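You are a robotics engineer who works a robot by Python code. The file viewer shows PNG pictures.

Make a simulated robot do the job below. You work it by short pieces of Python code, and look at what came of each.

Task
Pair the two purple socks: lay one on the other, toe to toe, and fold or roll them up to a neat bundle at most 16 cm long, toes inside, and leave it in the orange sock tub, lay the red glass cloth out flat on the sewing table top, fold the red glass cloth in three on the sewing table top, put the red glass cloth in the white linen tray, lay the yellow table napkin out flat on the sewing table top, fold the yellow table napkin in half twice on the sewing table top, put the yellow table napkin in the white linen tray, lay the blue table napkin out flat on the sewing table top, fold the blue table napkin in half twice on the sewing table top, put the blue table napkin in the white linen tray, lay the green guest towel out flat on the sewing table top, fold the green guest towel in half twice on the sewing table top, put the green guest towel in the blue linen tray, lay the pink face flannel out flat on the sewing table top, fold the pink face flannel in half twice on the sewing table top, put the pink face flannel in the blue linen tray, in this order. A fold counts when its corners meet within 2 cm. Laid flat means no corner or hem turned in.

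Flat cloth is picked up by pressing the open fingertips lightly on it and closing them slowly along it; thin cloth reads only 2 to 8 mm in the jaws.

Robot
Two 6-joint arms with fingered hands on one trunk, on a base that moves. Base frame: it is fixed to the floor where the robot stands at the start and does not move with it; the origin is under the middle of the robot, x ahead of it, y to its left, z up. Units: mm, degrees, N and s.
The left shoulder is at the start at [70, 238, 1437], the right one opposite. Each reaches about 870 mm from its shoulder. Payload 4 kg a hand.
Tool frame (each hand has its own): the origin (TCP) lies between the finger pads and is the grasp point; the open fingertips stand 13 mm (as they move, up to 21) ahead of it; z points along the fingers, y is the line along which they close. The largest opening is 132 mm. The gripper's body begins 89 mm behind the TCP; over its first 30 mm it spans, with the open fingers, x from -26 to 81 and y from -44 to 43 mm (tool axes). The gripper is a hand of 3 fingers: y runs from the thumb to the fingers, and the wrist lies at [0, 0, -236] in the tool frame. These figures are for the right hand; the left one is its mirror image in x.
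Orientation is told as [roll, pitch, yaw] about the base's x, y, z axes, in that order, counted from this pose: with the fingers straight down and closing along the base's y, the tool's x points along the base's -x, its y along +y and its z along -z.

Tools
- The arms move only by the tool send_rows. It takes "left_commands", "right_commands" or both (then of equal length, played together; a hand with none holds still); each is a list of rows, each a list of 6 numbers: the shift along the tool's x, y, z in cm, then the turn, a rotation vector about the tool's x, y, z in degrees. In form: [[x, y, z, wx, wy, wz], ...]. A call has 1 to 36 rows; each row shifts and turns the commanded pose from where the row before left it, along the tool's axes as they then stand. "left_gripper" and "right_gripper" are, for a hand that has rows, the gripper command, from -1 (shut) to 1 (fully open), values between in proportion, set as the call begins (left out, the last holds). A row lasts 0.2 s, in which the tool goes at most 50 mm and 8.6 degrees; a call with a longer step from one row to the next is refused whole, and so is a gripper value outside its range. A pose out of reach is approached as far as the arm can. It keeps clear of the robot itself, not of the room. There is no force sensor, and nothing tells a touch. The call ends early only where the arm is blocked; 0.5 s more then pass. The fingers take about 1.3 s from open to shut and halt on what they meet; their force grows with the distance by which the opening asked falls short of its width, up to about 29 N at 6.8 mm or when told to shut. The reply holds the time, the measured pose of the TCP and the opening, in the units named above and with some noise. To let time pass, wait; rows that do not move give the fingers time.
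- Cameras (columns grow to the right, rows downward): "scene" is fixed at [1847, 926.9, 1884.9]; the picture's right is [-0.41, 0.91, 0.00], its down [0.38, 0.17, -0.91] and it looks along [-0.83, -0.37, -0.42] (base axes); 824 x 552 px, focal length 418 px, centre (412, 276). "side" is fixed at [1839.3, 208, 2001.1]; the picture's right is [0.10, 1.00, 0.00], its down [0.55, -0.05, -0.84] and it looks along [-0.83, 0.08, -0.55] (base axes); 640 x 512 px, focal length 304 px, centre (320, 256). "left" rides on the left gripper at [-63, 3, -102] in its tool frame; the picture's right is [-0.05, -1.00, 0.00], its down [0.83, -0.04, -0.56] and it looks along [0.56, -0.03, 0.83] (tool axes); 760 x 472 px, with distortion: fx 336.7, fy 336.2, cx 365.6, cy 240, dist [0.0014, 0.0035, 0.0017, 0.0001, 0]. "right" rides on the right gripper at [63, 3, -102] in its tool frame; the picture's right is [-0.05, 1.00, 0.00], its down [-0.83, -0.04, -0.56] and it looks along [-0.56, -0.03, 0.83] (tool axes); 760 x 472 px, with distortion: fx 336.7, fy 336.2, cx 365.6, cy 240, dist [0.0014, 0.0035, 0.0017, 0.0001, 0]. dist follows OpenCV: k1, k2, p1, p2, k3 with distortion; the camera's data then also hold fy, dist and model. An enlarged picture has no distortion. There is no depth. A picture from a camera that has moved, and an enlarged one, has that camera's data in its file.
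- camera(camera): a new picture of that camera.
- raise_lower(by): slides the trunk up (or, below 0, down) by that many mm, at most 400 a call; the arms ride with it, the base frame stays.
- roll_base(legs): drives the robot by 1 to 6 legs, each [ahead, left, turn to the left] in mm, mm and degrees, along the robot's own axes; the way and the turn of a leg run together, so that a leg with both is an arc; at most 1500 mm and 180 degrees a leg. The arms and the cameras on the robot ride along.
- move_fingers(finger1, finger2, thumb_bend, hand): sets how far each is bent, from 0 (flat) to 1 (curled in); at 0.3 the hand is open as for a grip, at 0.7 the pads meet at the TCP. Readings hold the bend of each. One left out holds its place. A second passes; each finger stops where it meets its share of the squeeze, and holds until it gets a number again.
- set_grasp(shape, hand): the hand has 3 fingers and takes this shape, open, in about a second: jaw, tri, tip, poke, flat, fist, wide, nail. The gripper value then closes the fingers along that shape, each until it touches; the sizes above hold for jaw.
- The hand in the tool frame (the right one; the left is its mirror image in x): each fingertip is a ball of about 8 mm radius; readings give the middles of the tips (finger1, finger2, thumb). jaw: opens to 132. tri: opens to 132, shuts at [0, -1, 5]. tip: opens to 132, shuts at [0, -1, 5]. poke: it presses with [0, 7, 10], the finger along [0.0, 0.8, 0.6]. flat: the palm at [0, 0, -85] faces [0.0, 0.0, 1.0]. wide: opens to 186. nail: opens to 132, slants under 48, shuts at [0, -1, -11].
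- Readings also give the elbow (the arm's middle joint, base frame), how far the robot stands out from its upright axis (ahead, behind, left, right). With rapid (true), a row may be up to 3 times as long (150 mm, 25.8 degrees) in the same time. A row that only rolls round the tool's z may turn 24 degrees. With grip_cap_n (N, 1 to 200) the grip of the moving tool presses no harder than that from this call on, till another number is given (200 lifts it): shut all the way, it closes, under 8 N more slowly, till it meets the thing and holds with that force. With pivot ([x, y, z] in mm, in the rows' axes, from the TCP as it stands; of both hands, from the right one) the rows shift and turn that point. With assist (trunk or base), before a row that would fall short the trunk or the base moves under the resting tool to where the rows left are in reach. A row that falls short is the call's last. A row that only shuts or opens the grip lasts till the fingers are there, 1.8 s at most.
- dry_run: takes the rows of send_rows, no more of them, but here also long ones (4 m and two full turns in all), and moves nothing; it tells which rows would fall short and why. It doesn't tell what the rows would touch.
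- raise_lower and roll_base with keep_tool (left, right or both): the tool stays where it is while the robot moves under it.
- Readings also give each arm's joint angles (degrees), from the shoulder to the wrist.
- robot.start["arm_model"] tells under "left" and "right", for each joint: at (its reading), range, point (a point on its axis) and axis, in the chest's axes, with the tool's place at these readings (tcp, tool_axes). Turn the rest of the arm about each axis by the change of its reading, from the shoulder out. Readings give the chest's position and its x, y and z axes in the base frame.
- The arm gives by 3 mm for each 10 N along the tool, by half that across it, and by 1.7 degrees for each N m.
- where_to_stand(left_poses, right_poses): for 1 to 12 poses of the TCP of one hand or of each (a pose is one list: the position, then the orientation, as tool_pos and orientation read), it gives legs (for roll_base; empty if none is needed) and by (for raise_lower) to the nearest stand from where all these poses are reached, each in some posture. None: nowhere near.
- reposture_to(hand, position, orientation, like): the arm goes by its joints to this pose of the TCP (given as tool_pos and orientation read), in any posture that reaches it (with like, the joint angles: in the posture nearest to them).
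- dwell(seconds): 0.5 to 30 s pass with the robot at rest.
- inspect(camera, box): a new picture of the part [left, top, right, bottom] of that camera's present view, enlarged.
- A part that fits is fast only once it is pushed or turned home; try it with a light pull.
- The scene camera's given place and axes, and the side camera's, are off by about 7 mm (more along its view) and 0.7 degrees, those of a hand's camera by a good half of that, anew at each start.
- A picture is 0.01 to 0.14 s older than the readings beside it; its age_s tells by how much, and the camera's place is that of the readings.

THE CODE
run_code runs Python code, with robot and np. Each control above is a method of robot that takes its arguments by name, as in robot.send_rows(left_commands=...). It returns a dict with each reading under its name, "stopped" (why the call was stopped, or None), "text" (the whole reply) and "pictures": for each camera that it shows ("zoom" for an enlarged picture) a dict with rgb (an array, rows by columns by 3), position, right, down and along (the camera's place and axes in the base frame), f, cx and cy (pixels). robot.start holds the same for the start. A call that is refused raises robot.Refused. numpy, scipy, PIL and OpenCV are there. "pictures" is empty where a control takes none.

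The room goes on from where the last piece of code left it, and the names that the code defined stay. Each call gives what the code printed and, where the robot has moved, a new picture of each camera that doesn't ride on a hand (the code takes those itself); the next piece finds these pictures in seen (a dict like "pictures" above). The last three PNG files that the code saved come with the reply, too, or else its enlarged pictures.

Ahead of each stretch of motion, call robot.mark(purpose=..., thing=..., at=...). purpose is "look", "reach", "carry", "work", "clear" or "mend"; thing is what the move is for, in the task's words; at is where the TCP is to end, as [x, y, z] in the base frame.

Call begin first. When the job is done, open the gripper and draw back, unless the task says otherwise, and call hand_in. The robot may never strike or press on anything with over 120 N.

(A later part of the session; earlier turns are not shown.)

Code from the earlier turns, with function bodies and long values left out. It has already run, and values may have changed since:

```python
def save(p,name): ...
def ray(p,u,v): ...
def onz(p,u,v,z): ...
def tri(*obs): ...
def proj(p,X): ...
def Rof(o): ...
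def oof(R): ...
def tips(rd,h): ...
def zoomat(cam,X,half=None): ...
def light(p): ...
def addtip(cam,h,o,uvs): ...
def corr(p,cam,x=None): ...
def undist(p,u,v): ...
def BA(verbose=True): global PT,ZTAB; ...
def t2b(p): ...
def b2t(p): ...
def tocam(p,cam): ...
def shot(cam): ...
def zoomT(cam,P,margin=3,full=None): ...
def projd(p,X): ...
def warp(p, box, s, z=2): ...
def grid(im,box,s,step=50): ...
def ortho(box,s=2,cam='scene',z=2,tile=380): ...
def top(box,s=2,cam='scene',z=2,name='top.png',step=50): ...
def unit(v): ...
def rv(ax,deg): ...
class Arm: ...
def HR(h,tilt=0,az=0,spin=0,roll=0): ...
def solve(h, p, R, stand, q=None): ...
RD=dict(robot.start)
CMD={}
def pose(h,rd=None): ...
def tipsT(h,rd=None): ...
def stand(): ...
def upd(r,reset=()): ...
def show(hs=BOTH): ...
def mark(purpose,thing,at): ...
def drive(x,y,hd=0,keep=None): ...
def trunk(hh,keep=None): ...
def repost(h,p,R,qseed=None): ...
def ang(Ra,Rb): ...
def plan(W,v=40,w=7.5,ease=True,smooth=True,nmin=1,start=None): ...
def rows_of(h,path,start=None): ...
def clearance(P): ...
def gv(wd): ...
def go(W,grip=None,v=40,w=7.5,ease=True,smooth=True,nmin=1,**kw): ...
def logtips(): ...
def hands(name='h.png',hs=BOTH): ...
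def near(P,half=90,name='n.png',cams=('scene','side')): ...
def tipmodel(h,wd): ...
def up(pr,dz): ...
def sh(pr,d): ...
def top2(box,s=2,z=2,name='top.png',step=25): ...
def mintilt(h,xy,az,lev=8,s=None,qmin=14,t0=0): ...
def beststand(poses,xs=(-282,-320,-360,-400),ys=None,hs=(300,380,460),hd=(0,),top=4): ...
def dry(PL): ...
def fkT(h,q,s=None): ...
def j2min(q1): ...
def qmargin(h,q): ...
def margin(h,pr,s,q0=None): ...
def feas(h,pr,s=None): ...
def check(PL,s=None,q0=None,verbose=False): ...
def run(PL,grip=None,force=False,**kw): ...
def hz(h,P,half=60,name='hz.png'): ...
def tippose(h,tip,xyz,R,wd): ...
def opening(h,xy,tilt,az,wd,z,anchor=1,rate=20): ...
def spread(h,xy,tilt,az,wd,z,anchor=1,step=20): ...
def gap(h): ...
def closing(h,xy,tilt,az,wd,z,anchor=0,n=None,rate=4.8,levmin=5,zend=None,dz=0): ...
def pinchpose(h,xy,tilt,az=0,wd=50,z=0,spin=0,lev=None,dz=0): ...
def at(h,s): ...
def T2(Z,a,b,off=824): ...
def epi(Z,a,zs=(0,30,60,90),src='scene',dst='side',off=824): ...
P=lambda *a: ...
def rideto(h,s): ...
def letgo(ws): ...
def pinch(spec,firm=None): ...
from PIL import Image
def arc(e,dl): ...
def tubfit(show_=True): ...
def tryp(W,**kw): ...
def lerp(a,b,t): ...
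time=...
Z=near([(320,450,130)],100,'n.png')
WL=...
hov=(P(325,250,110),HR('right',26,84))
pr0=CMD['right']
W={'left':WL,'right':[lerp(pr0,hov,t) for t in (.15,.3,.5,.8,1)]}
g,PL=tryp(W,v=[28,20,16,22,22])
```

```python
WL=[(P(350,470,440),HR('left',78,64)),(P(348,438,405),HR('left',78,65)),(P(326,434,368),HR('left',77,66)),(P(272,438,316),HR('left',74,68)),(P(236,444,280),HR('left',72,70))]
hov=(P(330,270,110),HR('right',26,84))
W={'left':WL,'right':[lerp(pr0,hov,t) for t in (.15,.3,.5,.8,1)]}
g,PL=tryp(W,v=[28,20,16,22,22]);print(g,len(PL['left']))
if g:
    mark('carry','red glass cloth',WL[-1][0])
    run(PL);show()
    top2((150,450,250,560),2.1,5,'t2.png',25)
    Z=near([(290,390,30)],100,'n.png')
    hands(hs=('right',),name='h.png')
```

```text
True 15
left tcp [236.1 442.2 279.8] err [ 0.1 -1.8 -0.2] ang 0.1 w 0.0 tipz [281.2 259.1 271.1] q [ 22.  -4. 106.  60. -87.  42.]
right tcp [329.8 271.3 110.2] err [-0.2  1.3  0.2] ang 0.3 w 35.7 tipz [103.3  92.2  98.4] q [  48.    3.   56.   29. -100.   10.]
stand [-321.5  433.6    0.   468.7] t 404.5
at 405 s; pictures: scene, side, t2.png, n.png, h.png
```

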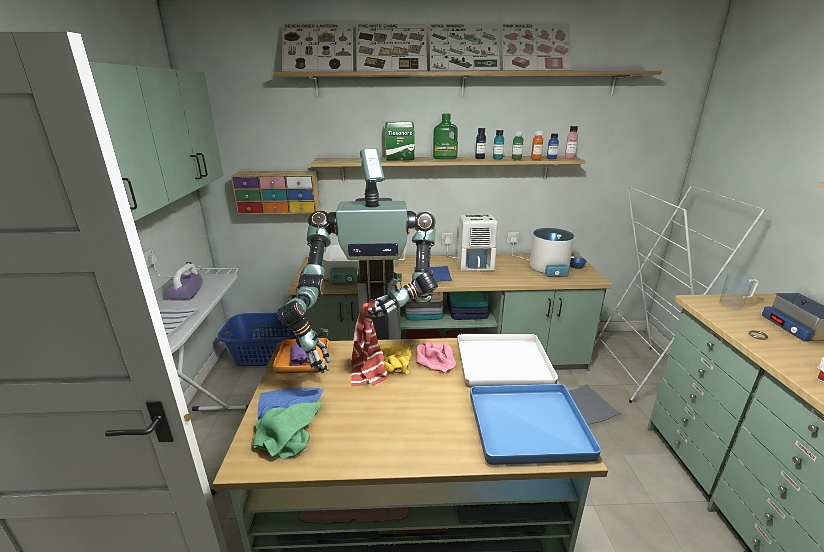

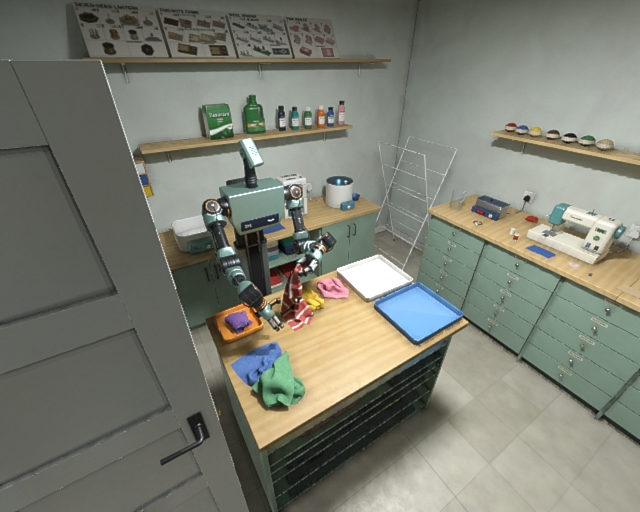

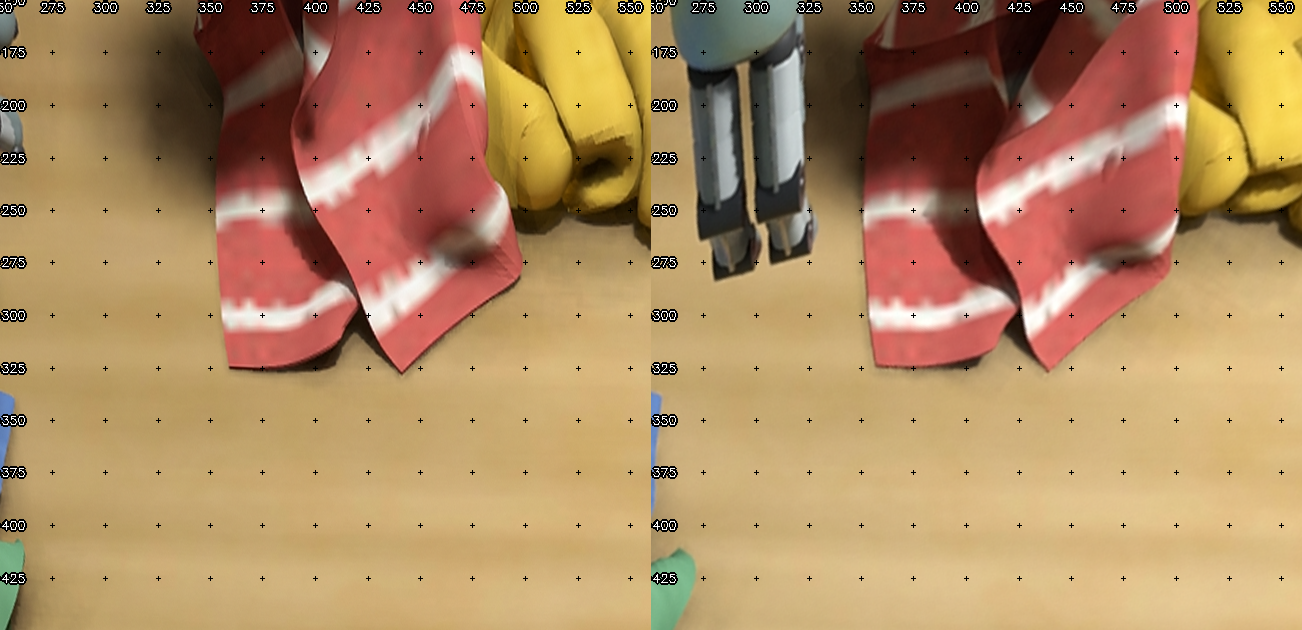

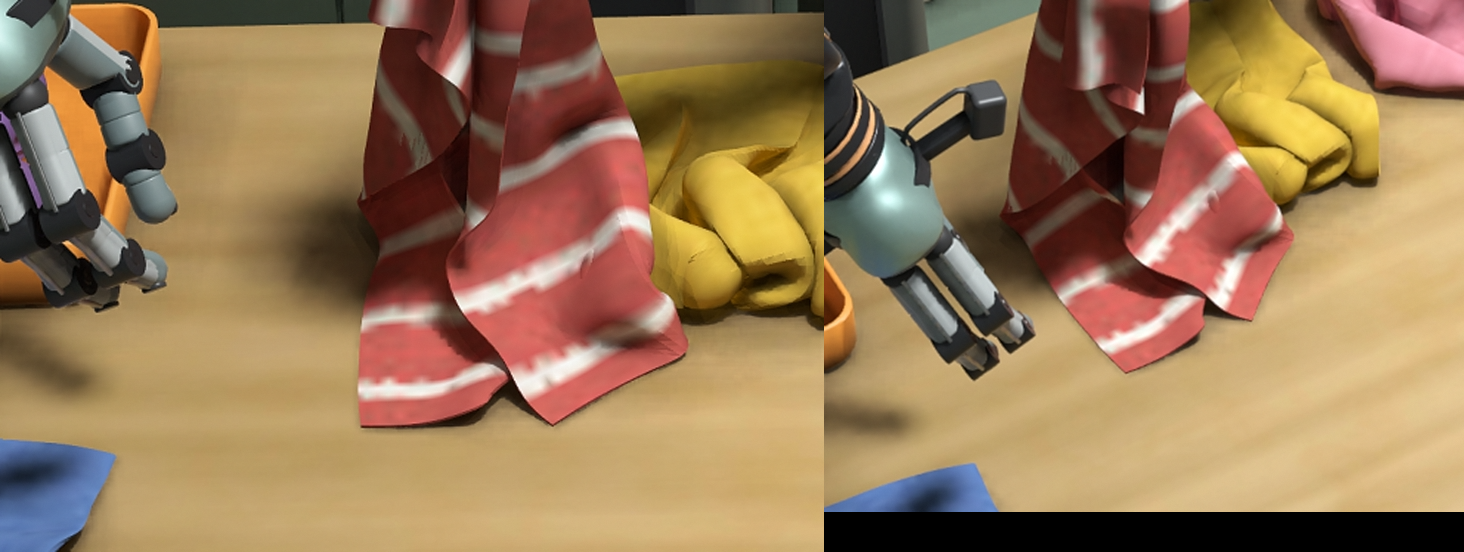

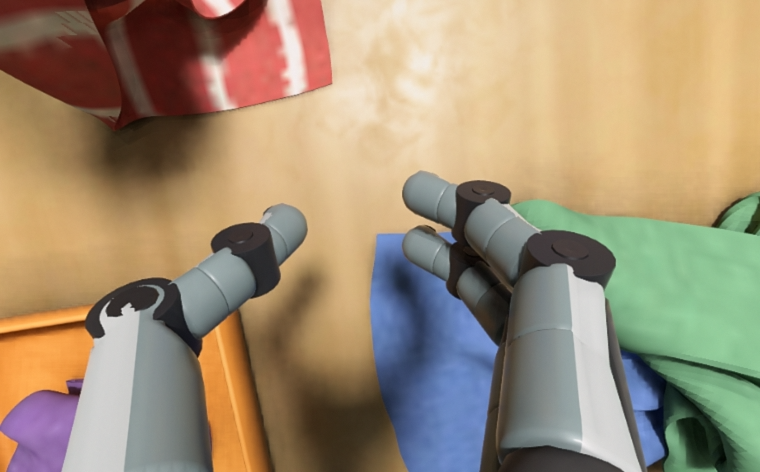

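```python
import itertools
def best_or(h,p,s,tilts,azs,rolls=(0,)):
    out=[]
    for t,a,r in itertools.product(tilts,azs,rolls):
        f=feas(h,(p,HR(h,t,a,0,r)),s)
        out.append((f[1] if f[0]<1 else -50-f[0],t,a,r))
    out.sort(reverse=True);return out[:3]
for s in ((-285,428,0,400),(-285,428,0,470),(-330,428,0,400),(-330,428,0,550)):
    print(s)
    for x,z in ((20,415),(120,320),(220,220),(320,120),(415,16)):
        tl=(20,28) if z<50 else (25,40,55,70,85)
        print('  ',x,z,best_or('right',P(x,428-120,z),s,tl,(30,50,70,90)))
```

```text
(-285, 428, 0, 400)
   20 415 [(8, 55, 90, 0), (-51.8, 70, 90, 0), (-73.1, 55, 70, 0)]
   120 320 [(23, 85, 90, 0), (21, 70, 90, 0), (7, 55, 90, 0)]
   220 220 [(32, 85, 70, 0), (28, 70, 70, 0), (24, 85, 90, 0)]
   320 120 [(25, 85, 70, 0), (25, 70, 70, 0), (22, 55, 70, 0)]
   415 16 [(18, 28, 70, 0), (16, 20, 70, 0), (14, 28, 50, 0)]
(-285, 428, 0, 470)
   20 415 [(2, 55, 90, 0), (-89.6, 70, 90, 0), (-97.1, 40, 90, 0)]
   120 320 [(27, 85, 90, 0), (22, 70, 90, 0), (11, 85, 70, 0)]
   220 220 [(32, 85, 70, 0), (32, 70, 70, 0), (25, 85, 50, 0)]
   320 120 [(23, 85, 70, 0), (23, 70, 70, 0), (21, 55, 70, 0)]
   415 16 [(14, 28, 50, 0), (13, 20, 50, 0), (10, 20, 30, 0)]
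(-330, 428, 0, 400)
   20 415 [(13, 70, 90, 0), (11, 85, 90, 0), (9, 55, 90, 0)]
   120 320 [(32, 85, 90, 0), (20, 70, 90, 0), (15, 85, 70, 0)]
   220 220 [(31, 85, 70, 0), (31, 70, 70, 0), (25, 85, 50, 0)]
   320 120 [(25, 85, 70, 0), (25, 70, 70, 0), (23, 55, 70, 0)]
   415 16 [(16, 28, 50, 0), (14, 20, 30, 0), (12, 28, 30, 0)]
(-330, 428, 0, 550)
   20 415 [(15, 85, 90, 0), (11, 70, 90, 0), (8, 55, 90, 0)]
   120 320 [(28, 85, 90, 0), (27, 85, 70, 0), (22, 70, 90, 0)]
   220 220 [(25, 85, 70, 0), (25, 70, 70, 0), (21, 85, 50, 0)]
   320 120 [(24, 70, 70, 0), (21, 55, 70, 0), (17, 85, 50, 0)]
   415 16 [(-85.4, 28, 30, 0), (-102.4, 20, 30, 0), (-105.3, 28, 50, 0)]
at 405 s; pictures: none, as the robot has not moved
```

```python
sR=dict(xy=(297,379),tilt=24,az=86,wd=38,z=1.5,anchor=0)
aR=at('right',sR)
print(feas('right',aR))
mark('reach','red glass cloth',aR[0])
go({'right':[(aR[0]+[8,-22,42],aR[1]),aR]},v=[35,16],grip={'right':38})
show(('right',));print(tipsT('right'))
hands(hs=('right',),name='h0.png')
pinch({'right':sR})
Z=near([(297,380,20)],60,'n.png')
hands(hs=('right',),name='h.png')
```

```text
(0.0, 4, 174, [35, -10, 60, 14, -86, 8])
right tcp [296.1 379.6  18.6] err [-0.8  2.4  2.4] ang 0.2 w 37.6 tipz [13.8  4.9  3.8] q [ 35. -10.  61.  14. -87.   8.]
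stand [-323.8  433.6    0.   469.6] t 406.8
[[324.5 391.   21.8]
 [323.7 368.8  12.9]
 [269.5 383.3  11.8]]
gaps {'right': array([-4.9, -3.4])}
at 411 s; pictures: scene, side, h0.png, n.png, h.png
```

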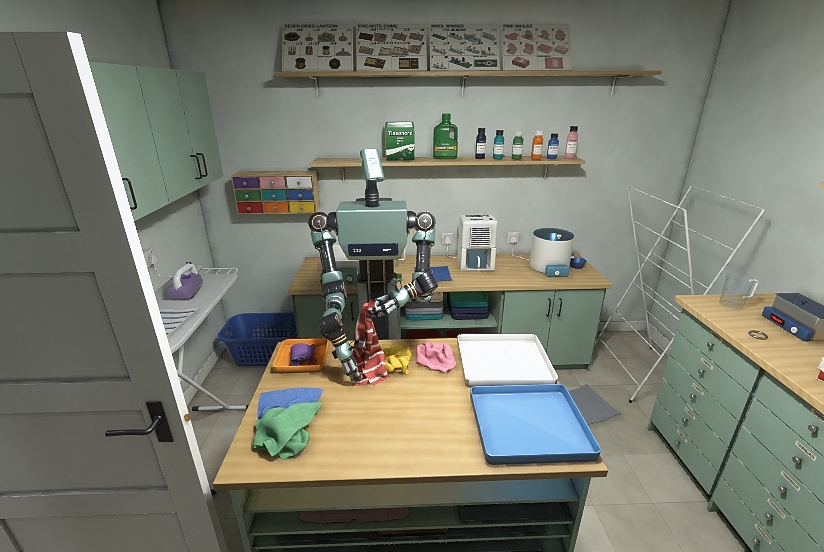

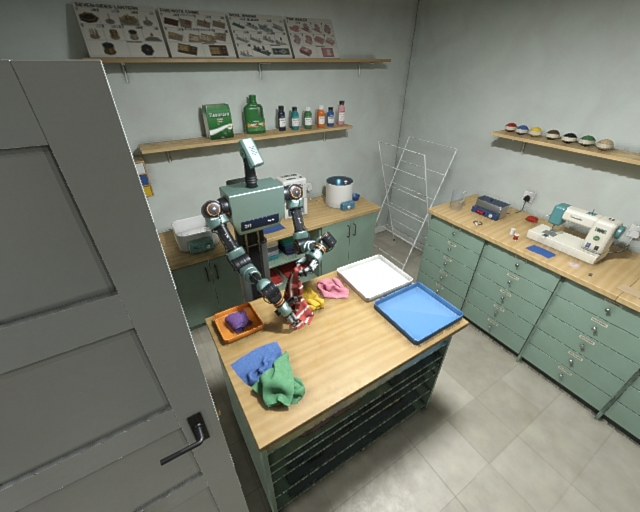

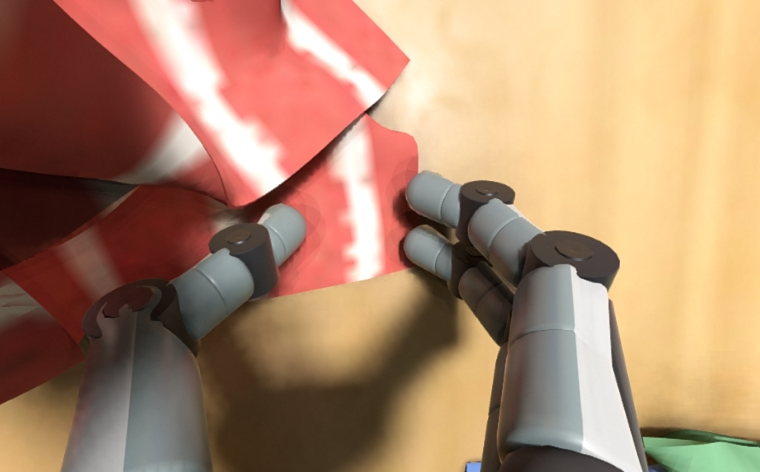

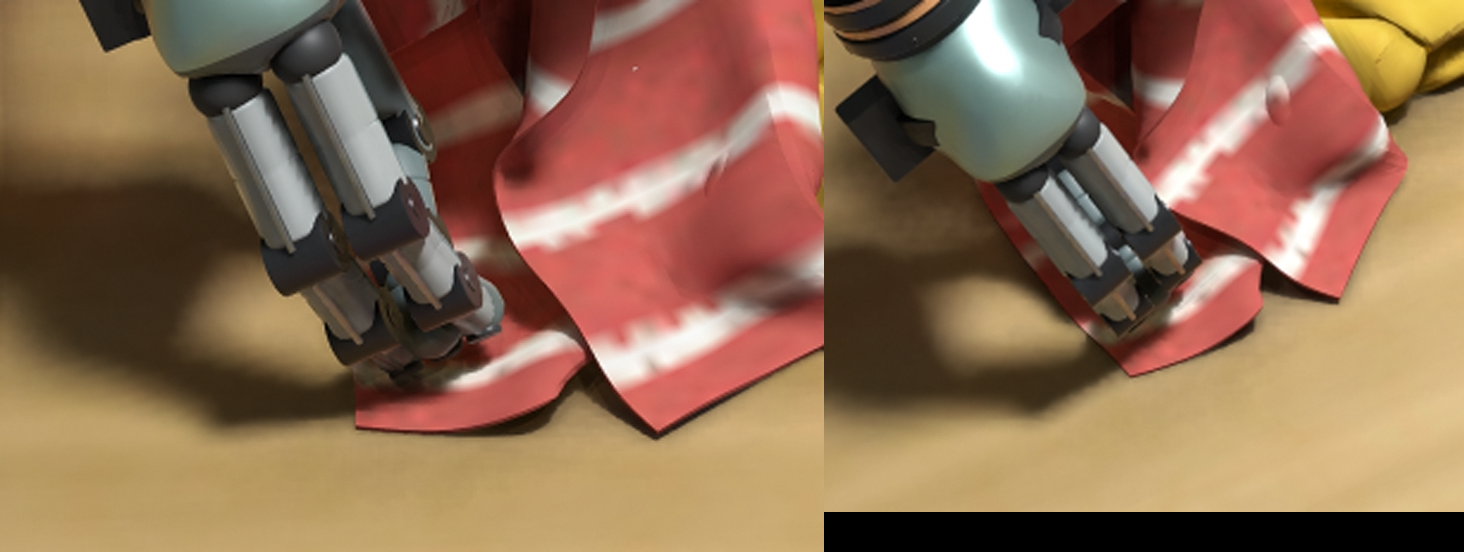

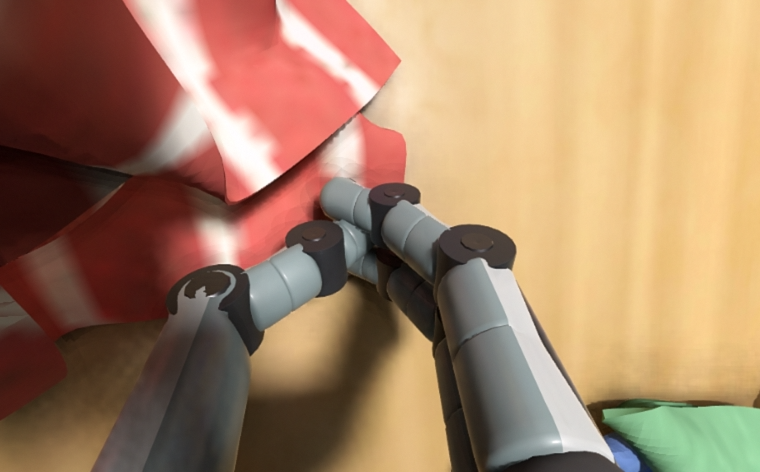

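```python
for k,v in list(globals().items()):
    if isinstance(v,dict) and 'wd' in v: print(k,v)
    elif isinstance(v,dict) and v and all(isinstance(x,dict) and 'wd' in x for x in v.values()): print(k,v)
show(('right',));print(tipsT('right'),RD['right_bend'])
Z=near([(297,378,12)],22,'n.png')
r=robot.inspect(camera='right',box=[280,150,440,300]);Image.fromarray(r['pictures']['zoom']['rgb']).save('z1.png')
```

```text
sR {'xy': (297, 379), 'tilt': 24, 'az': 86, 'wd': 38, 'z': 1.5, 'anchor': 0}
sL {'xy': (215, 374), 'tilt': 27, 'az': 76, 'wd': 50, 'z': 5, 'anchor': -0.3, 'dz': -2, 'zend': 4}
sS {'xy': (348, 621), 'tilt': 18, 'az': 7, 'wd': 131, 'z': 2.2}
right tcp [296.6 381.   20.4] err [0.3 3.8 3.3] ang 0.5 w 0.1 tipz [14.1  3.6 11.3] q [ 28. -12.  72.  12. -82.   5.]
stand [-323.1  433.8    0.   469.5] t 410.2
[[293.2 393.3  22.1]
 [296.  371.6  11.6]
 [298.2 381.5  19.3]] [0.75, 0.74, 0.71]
at 414 s; pictures: n.png, z1.png
```

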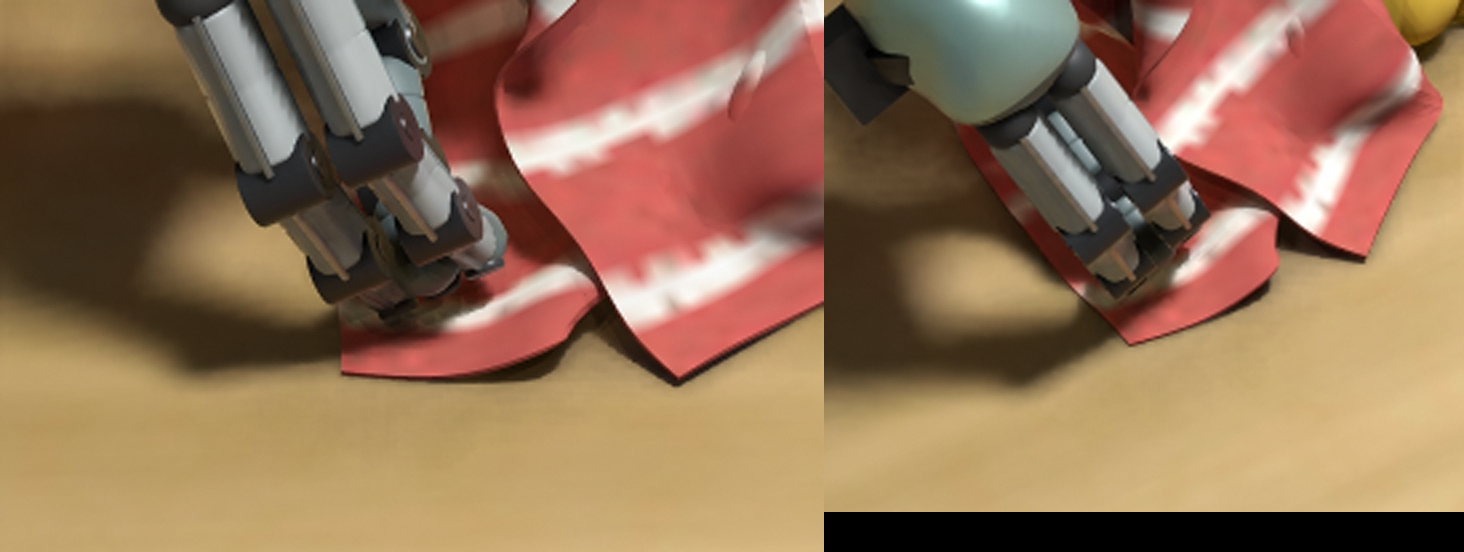

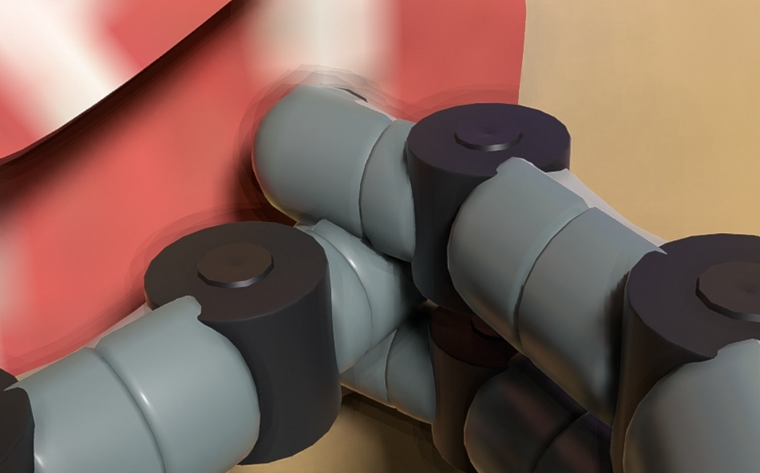

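```python
sR=dict(xy=(279,378),tilt=25,az=86,wd=64,z=2.2,anchor=0)
aR=at('right',sR)
print(feas('right',aR),aR[0])
mark('mend','red glass cloth',aR[0])
pr0=CMD['right']
run({'right':[up(pr0,10)]})
run({'right':[lerp(up(pr0,10),up(aR,11),t) for t in (.3,.7,1,1)]},grip={'right':64},grip_cap_n=200)
go({'right':[aR]},v=7)
show(('right',));print(tipsT('right'))
hands(hs=('right',),name='h0.png')
cl=closing('right',**sR)
run({'right':cl[:4]},grip={'right':46},grip_cap_n=7)
show(('right',));print(tipsT('right'))
Z=near([(280,380,15)],55,'n.png')
hands(hs=('right',),name='h.png')
```

```text
(0.0, 4, 168, [33, -10, 64, 16, -89, 9]) [279.  376.   16.9]
right tcp [277.7 377.5  18.9] err [-1.3  1.5  2. ] ang 0.3 w 64.7 tipz [15.   4.1  4.1] q [ 32. -10.  66.  16. -90.   9.]
stand [-323.2  433.9    0.   468.9] t 418.3
[[318.4 387.4  23. ]
 [318.1 365.5  12.1]
 [236.6 382.3  12.1]]
right tcp [276.7 377.7  19.8] err [-2.3  1.6  2.6] ang 0.2 w 45.3 tipz [15.1  5.9  4.8] q [ 31. -10.  67.  16. -89.   8.]
stand [-323.3  433.5    0.   468.8] t 419.6
[[305.8 388.8  23.1]
 [304.6 366.2  13.9]
 [245.2 381.6  12.8]]
at 420 s; pictures: scene, side, h0.png, n.png, h.png
```

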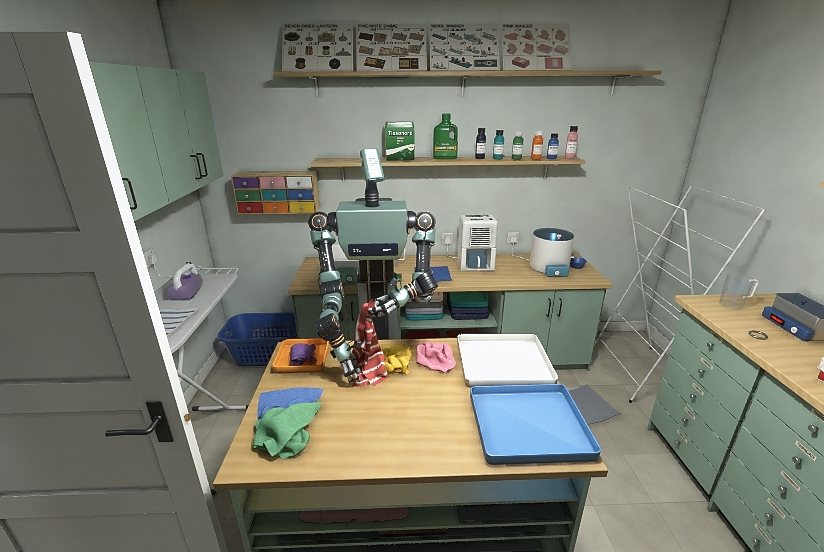

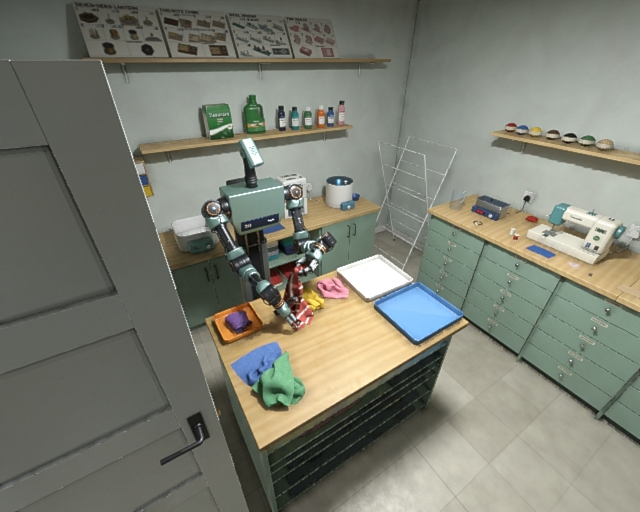

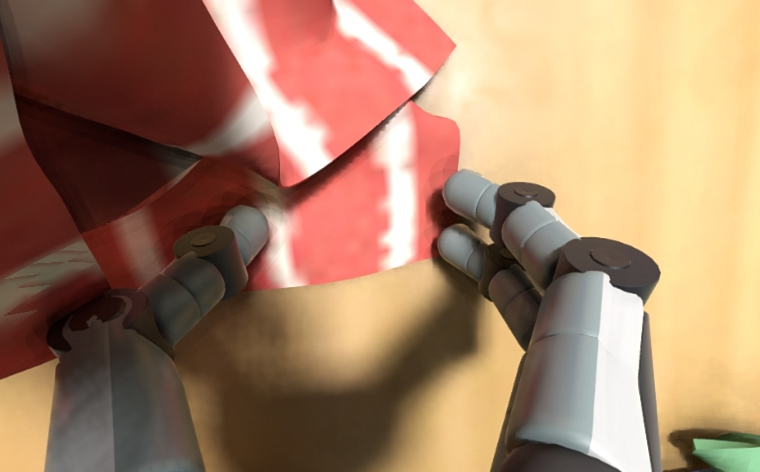

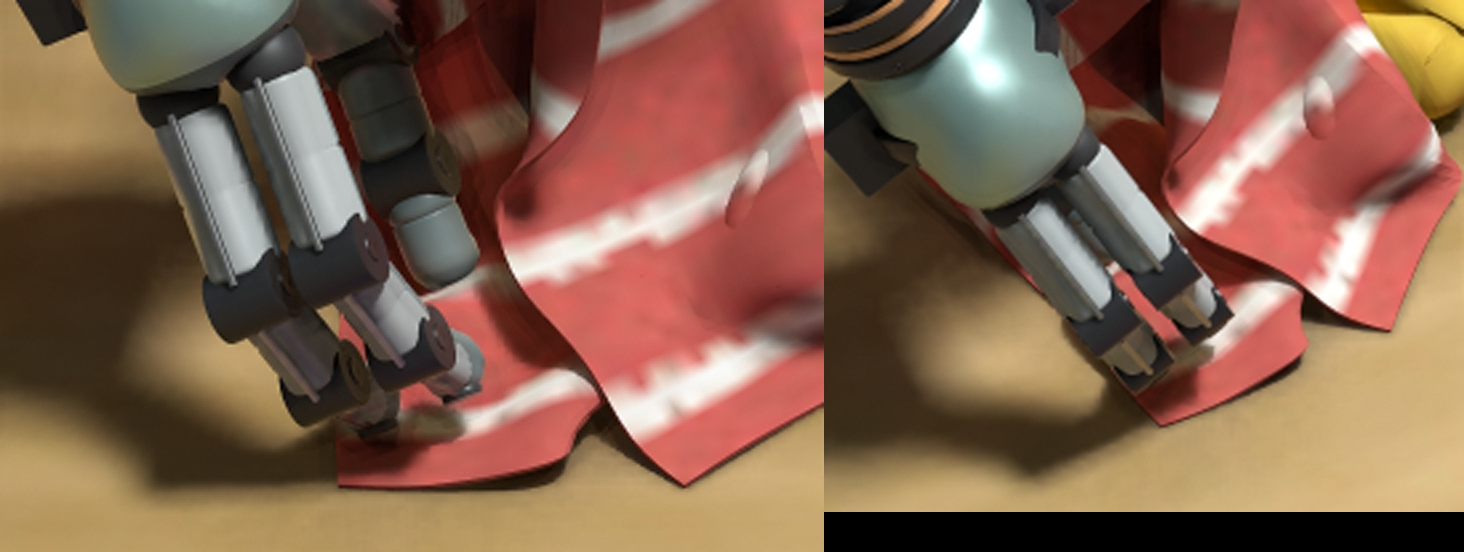

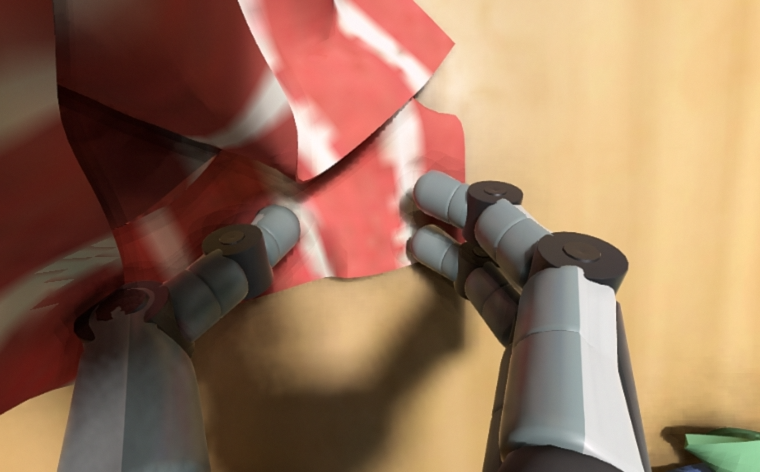

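```python
sR=dict(xy=(276,378),tilt=25,az=86,wd=45,z=2.0,anchor=-1,dz=1.5,zend=3.5)
cl=closing('right',**sR)
run({'right':cl[:5]},grip={'right':22},grip_cap_n=7)
show(('right',));print(tipsT('right'))
Z=near([(290,380,15)],50,'n.png')
hands(hs=('right',),name='h.png')
```

```text
right tcp [287.4 375.4  18.4] err [-0.2  0.1  0.3] ang 0.2 w 25.0 tipz [14.9  4.4  4.8] q [ 29. -10.  70.  14. -86.   6.]
stand [-323.1  433.5    0.   468.9] t 421.5
[[308.4 387.   22.9]
 [306.8 365.1  12.4]
 [269.7 377.2  12.8]]
at 422 s; pictures: scene, side, n.png, h.png
```

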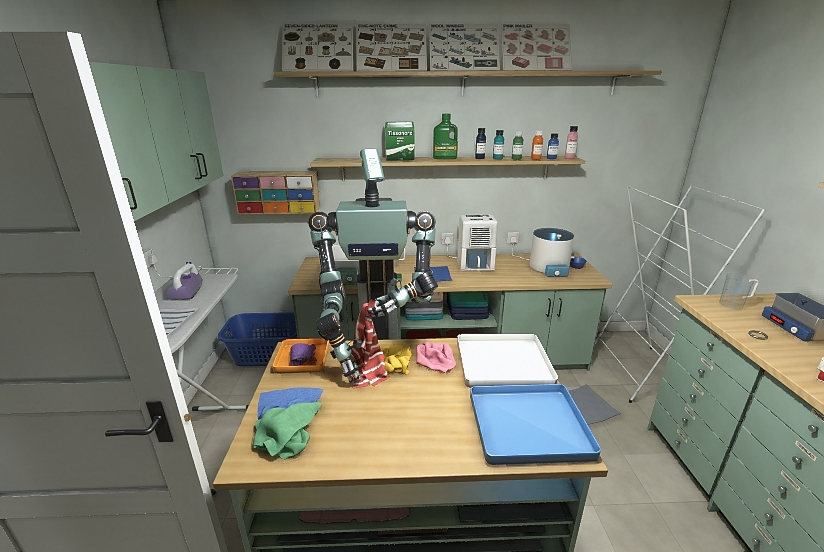

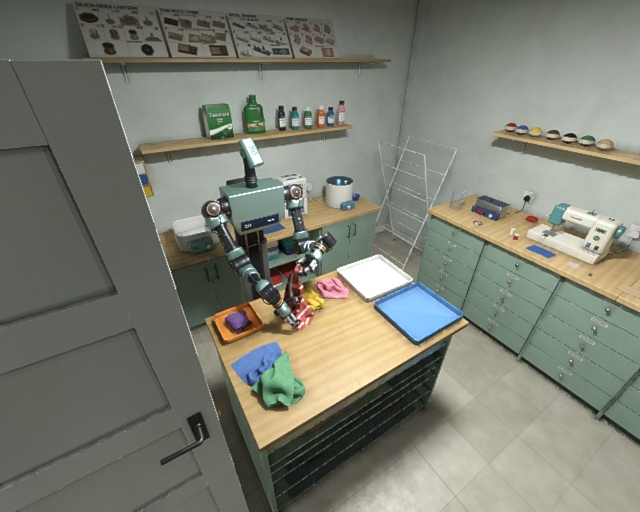

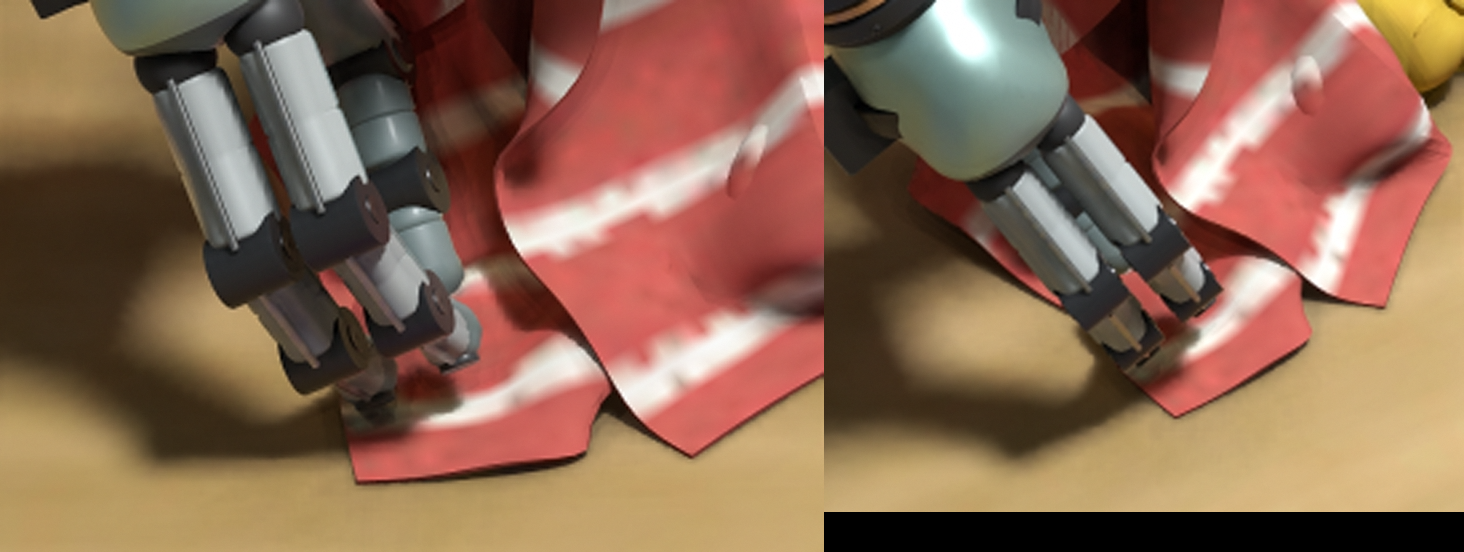

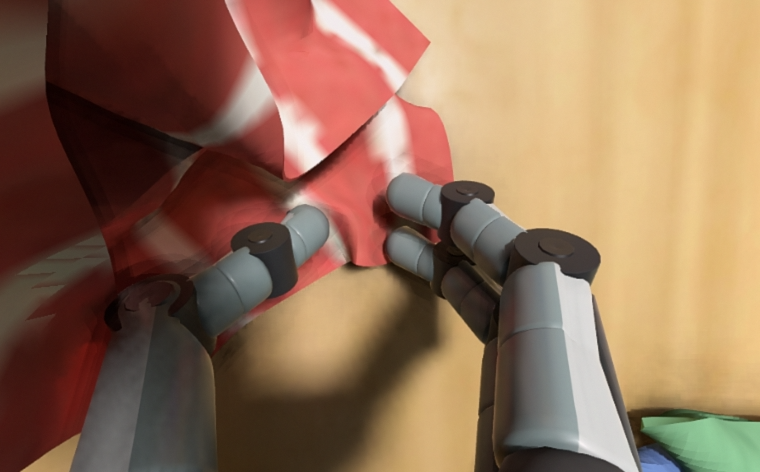

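```python
sR=dict(xy=(287.5,376),tilt=25,az=86,wd=24,z=2.2,anchor=-0.5,dz=0,zend=3.0)
pinch({'right':sR})
show(('right',));print(tipsT('right'))
Z=near([(290,380,15)],50,'n.png')
hands(hs=('right',),name='h.png')
```

```text
gaps {'right': array([13.8, 14.7])}
right tcp [292.1 375.1  18.1] err [-0.6  1.4  0.5] ang 0.3 w 5.7 tipz [14.3  4.2  7.3] q [ 27. -11.  73.  14. -82.   4.]
stand [-322.3  433.     0.   470.5] t 424.2
[[299.4 386.3  22.3]
 [301.7 365.6  12.2]
 [286.3 375.5  15.3]]
at 424 s; pictures: scene, side, n.png, h.png
```

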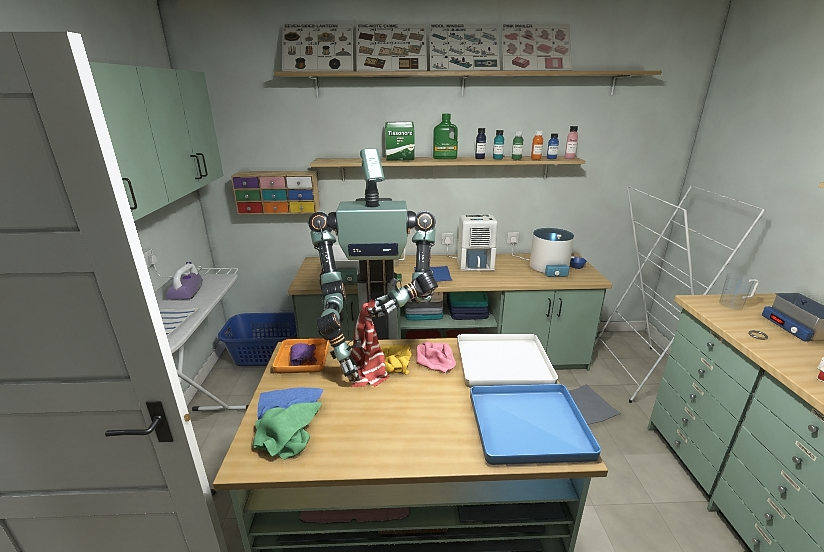

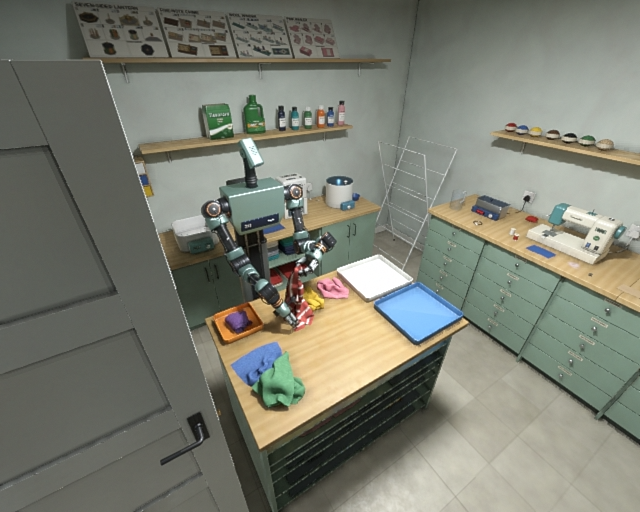

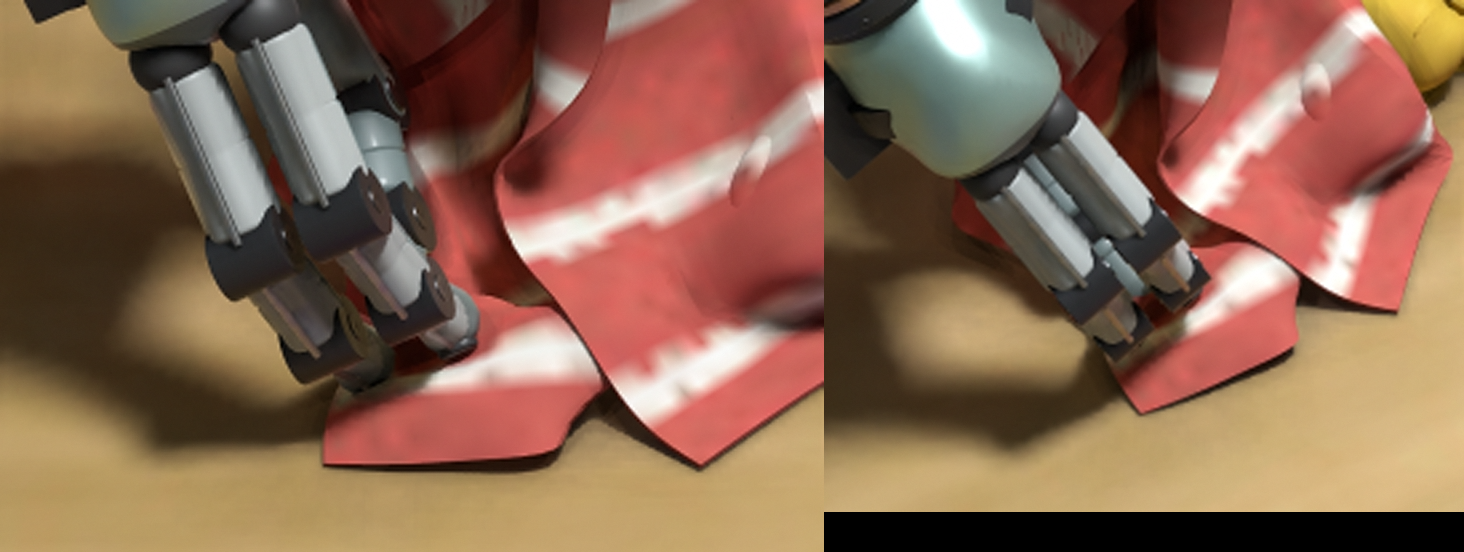

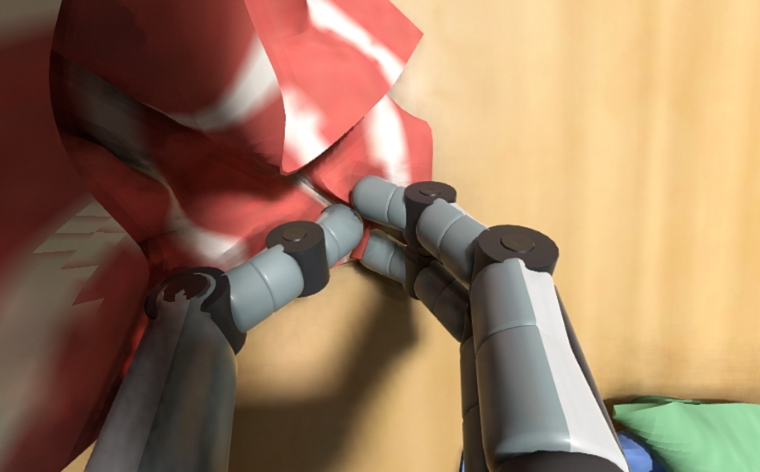

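```python
pr0=CMD['right']
W={'right':[(pr0[0]+[2,-4,22],pr0[1]),(P(318,330,150),HR('right',36,84))]}
g,PL=tryp(W,v=[14,30]);print(g)
if g:
    mark('carry','red glass cloth',(318,330,150))
    run(PL);show();print(gap('right'))
    Z=near([(300,370,150)],130,'n.png')
    hands(hs=('right',),name='h.png')
```

```text
True
left tcp [236.3 442.1 280.7] err [ 0.3 -1.9  0.7] ang 0.2 w 0.0 tipz [282.1 260.  272. ] q [ 22.  -4. 106.  60. -87.  42.]
right tcp [318.5 330.4 151. ] err [0.5 0.4 1. ] ang 0.3 w 0.1 tipz [147.7 131.8 141.7] q [  45.    0.   64.   37. -102.   16.]
stand [-321.8  432.7    0.   470.4] t 426.3
[ 5.6 10.4]
at 427 s; pictures: scene, side, n.png, h.png
```

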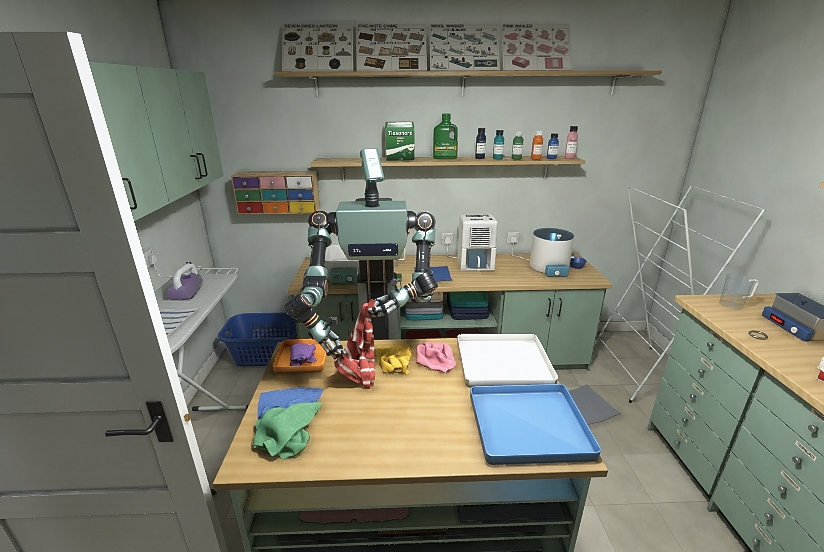

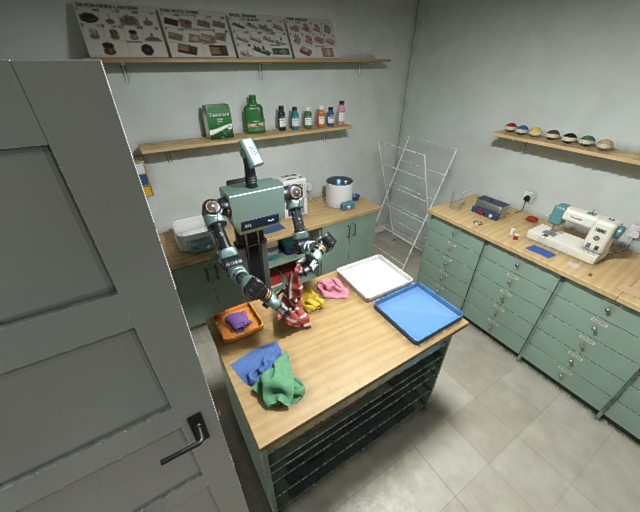

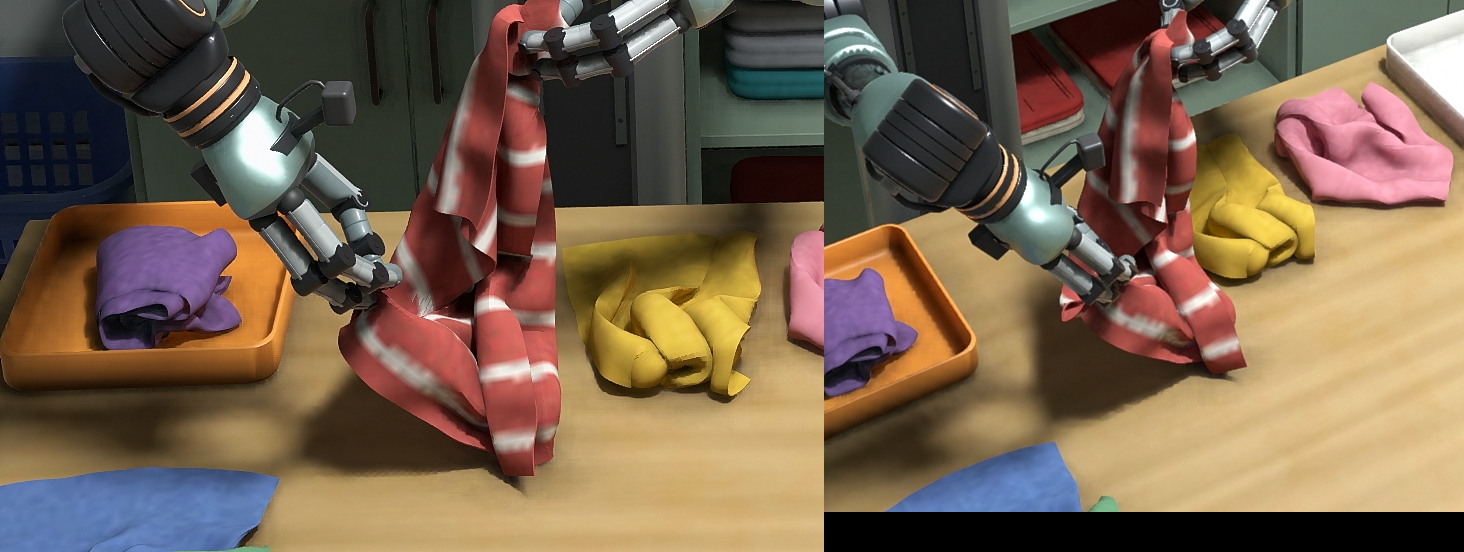

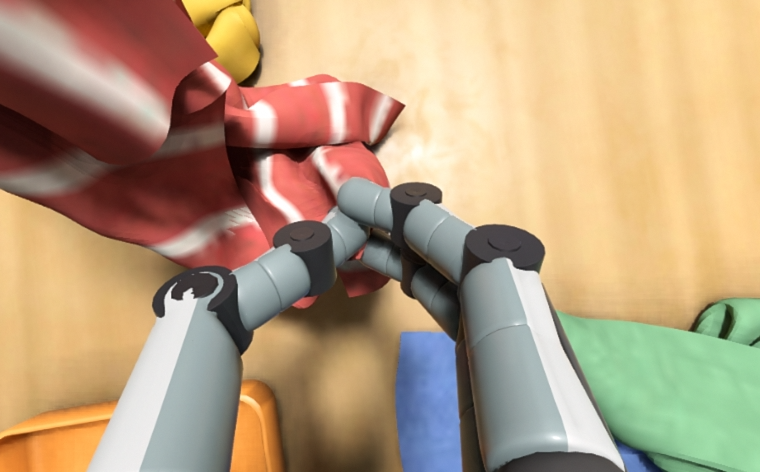

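```python
W={'right':[(P(335,335,290),HR('right',55,84))]}
g,PL=tryp(W,v=28);print(g)
if g:
    run(PL);print(gap('right'))
    mark('clear','red glass cloth',(240,540,200))
    letgo({'left':60})
    pl0=CMD['left']
    W={'right':[(P(338,332,345),HR('right',60,84)),(P(340,330,455),HR('right',68,84))],'left':[(pl0[0]+[3,60,0],HR('left',64,62)),(P(250,570,190),HR('left',36,36))]}
    g,PL=tryp(W,v=[25,32]);print(g)
    if g: run(PL)
    show();print(gap('right'))
    time.sleep(1.5)
    Z=near([(335,370,250)],210,'n.png')
    top2((20,330,380,680),2.1,20,'t2.png',25)
```

```text
True
[ 3.7 10.2]
opened {'left': 59.8}
True
left tcp [251.3 570.4 190.7] err [1.3 0.4 0.7] ang 0.4 w 59.4 tipz [184.8 170.7 179.2] q [  22.   -5.  113.   16. -104.   62.]
right tcp [340.7 331.7 455.2] err [0.7 1.7 0.2] ang 0.3 w 0.1 tipz [457.5 434.6 446.5] q [  67.   10.   61.   77. -103.   36.]
stand [-322.9  433.1    0.   469.2] t 436.3
[ 3.7 10.2]
at 439 s; pictures: scene, side, n.png, t2.png
```

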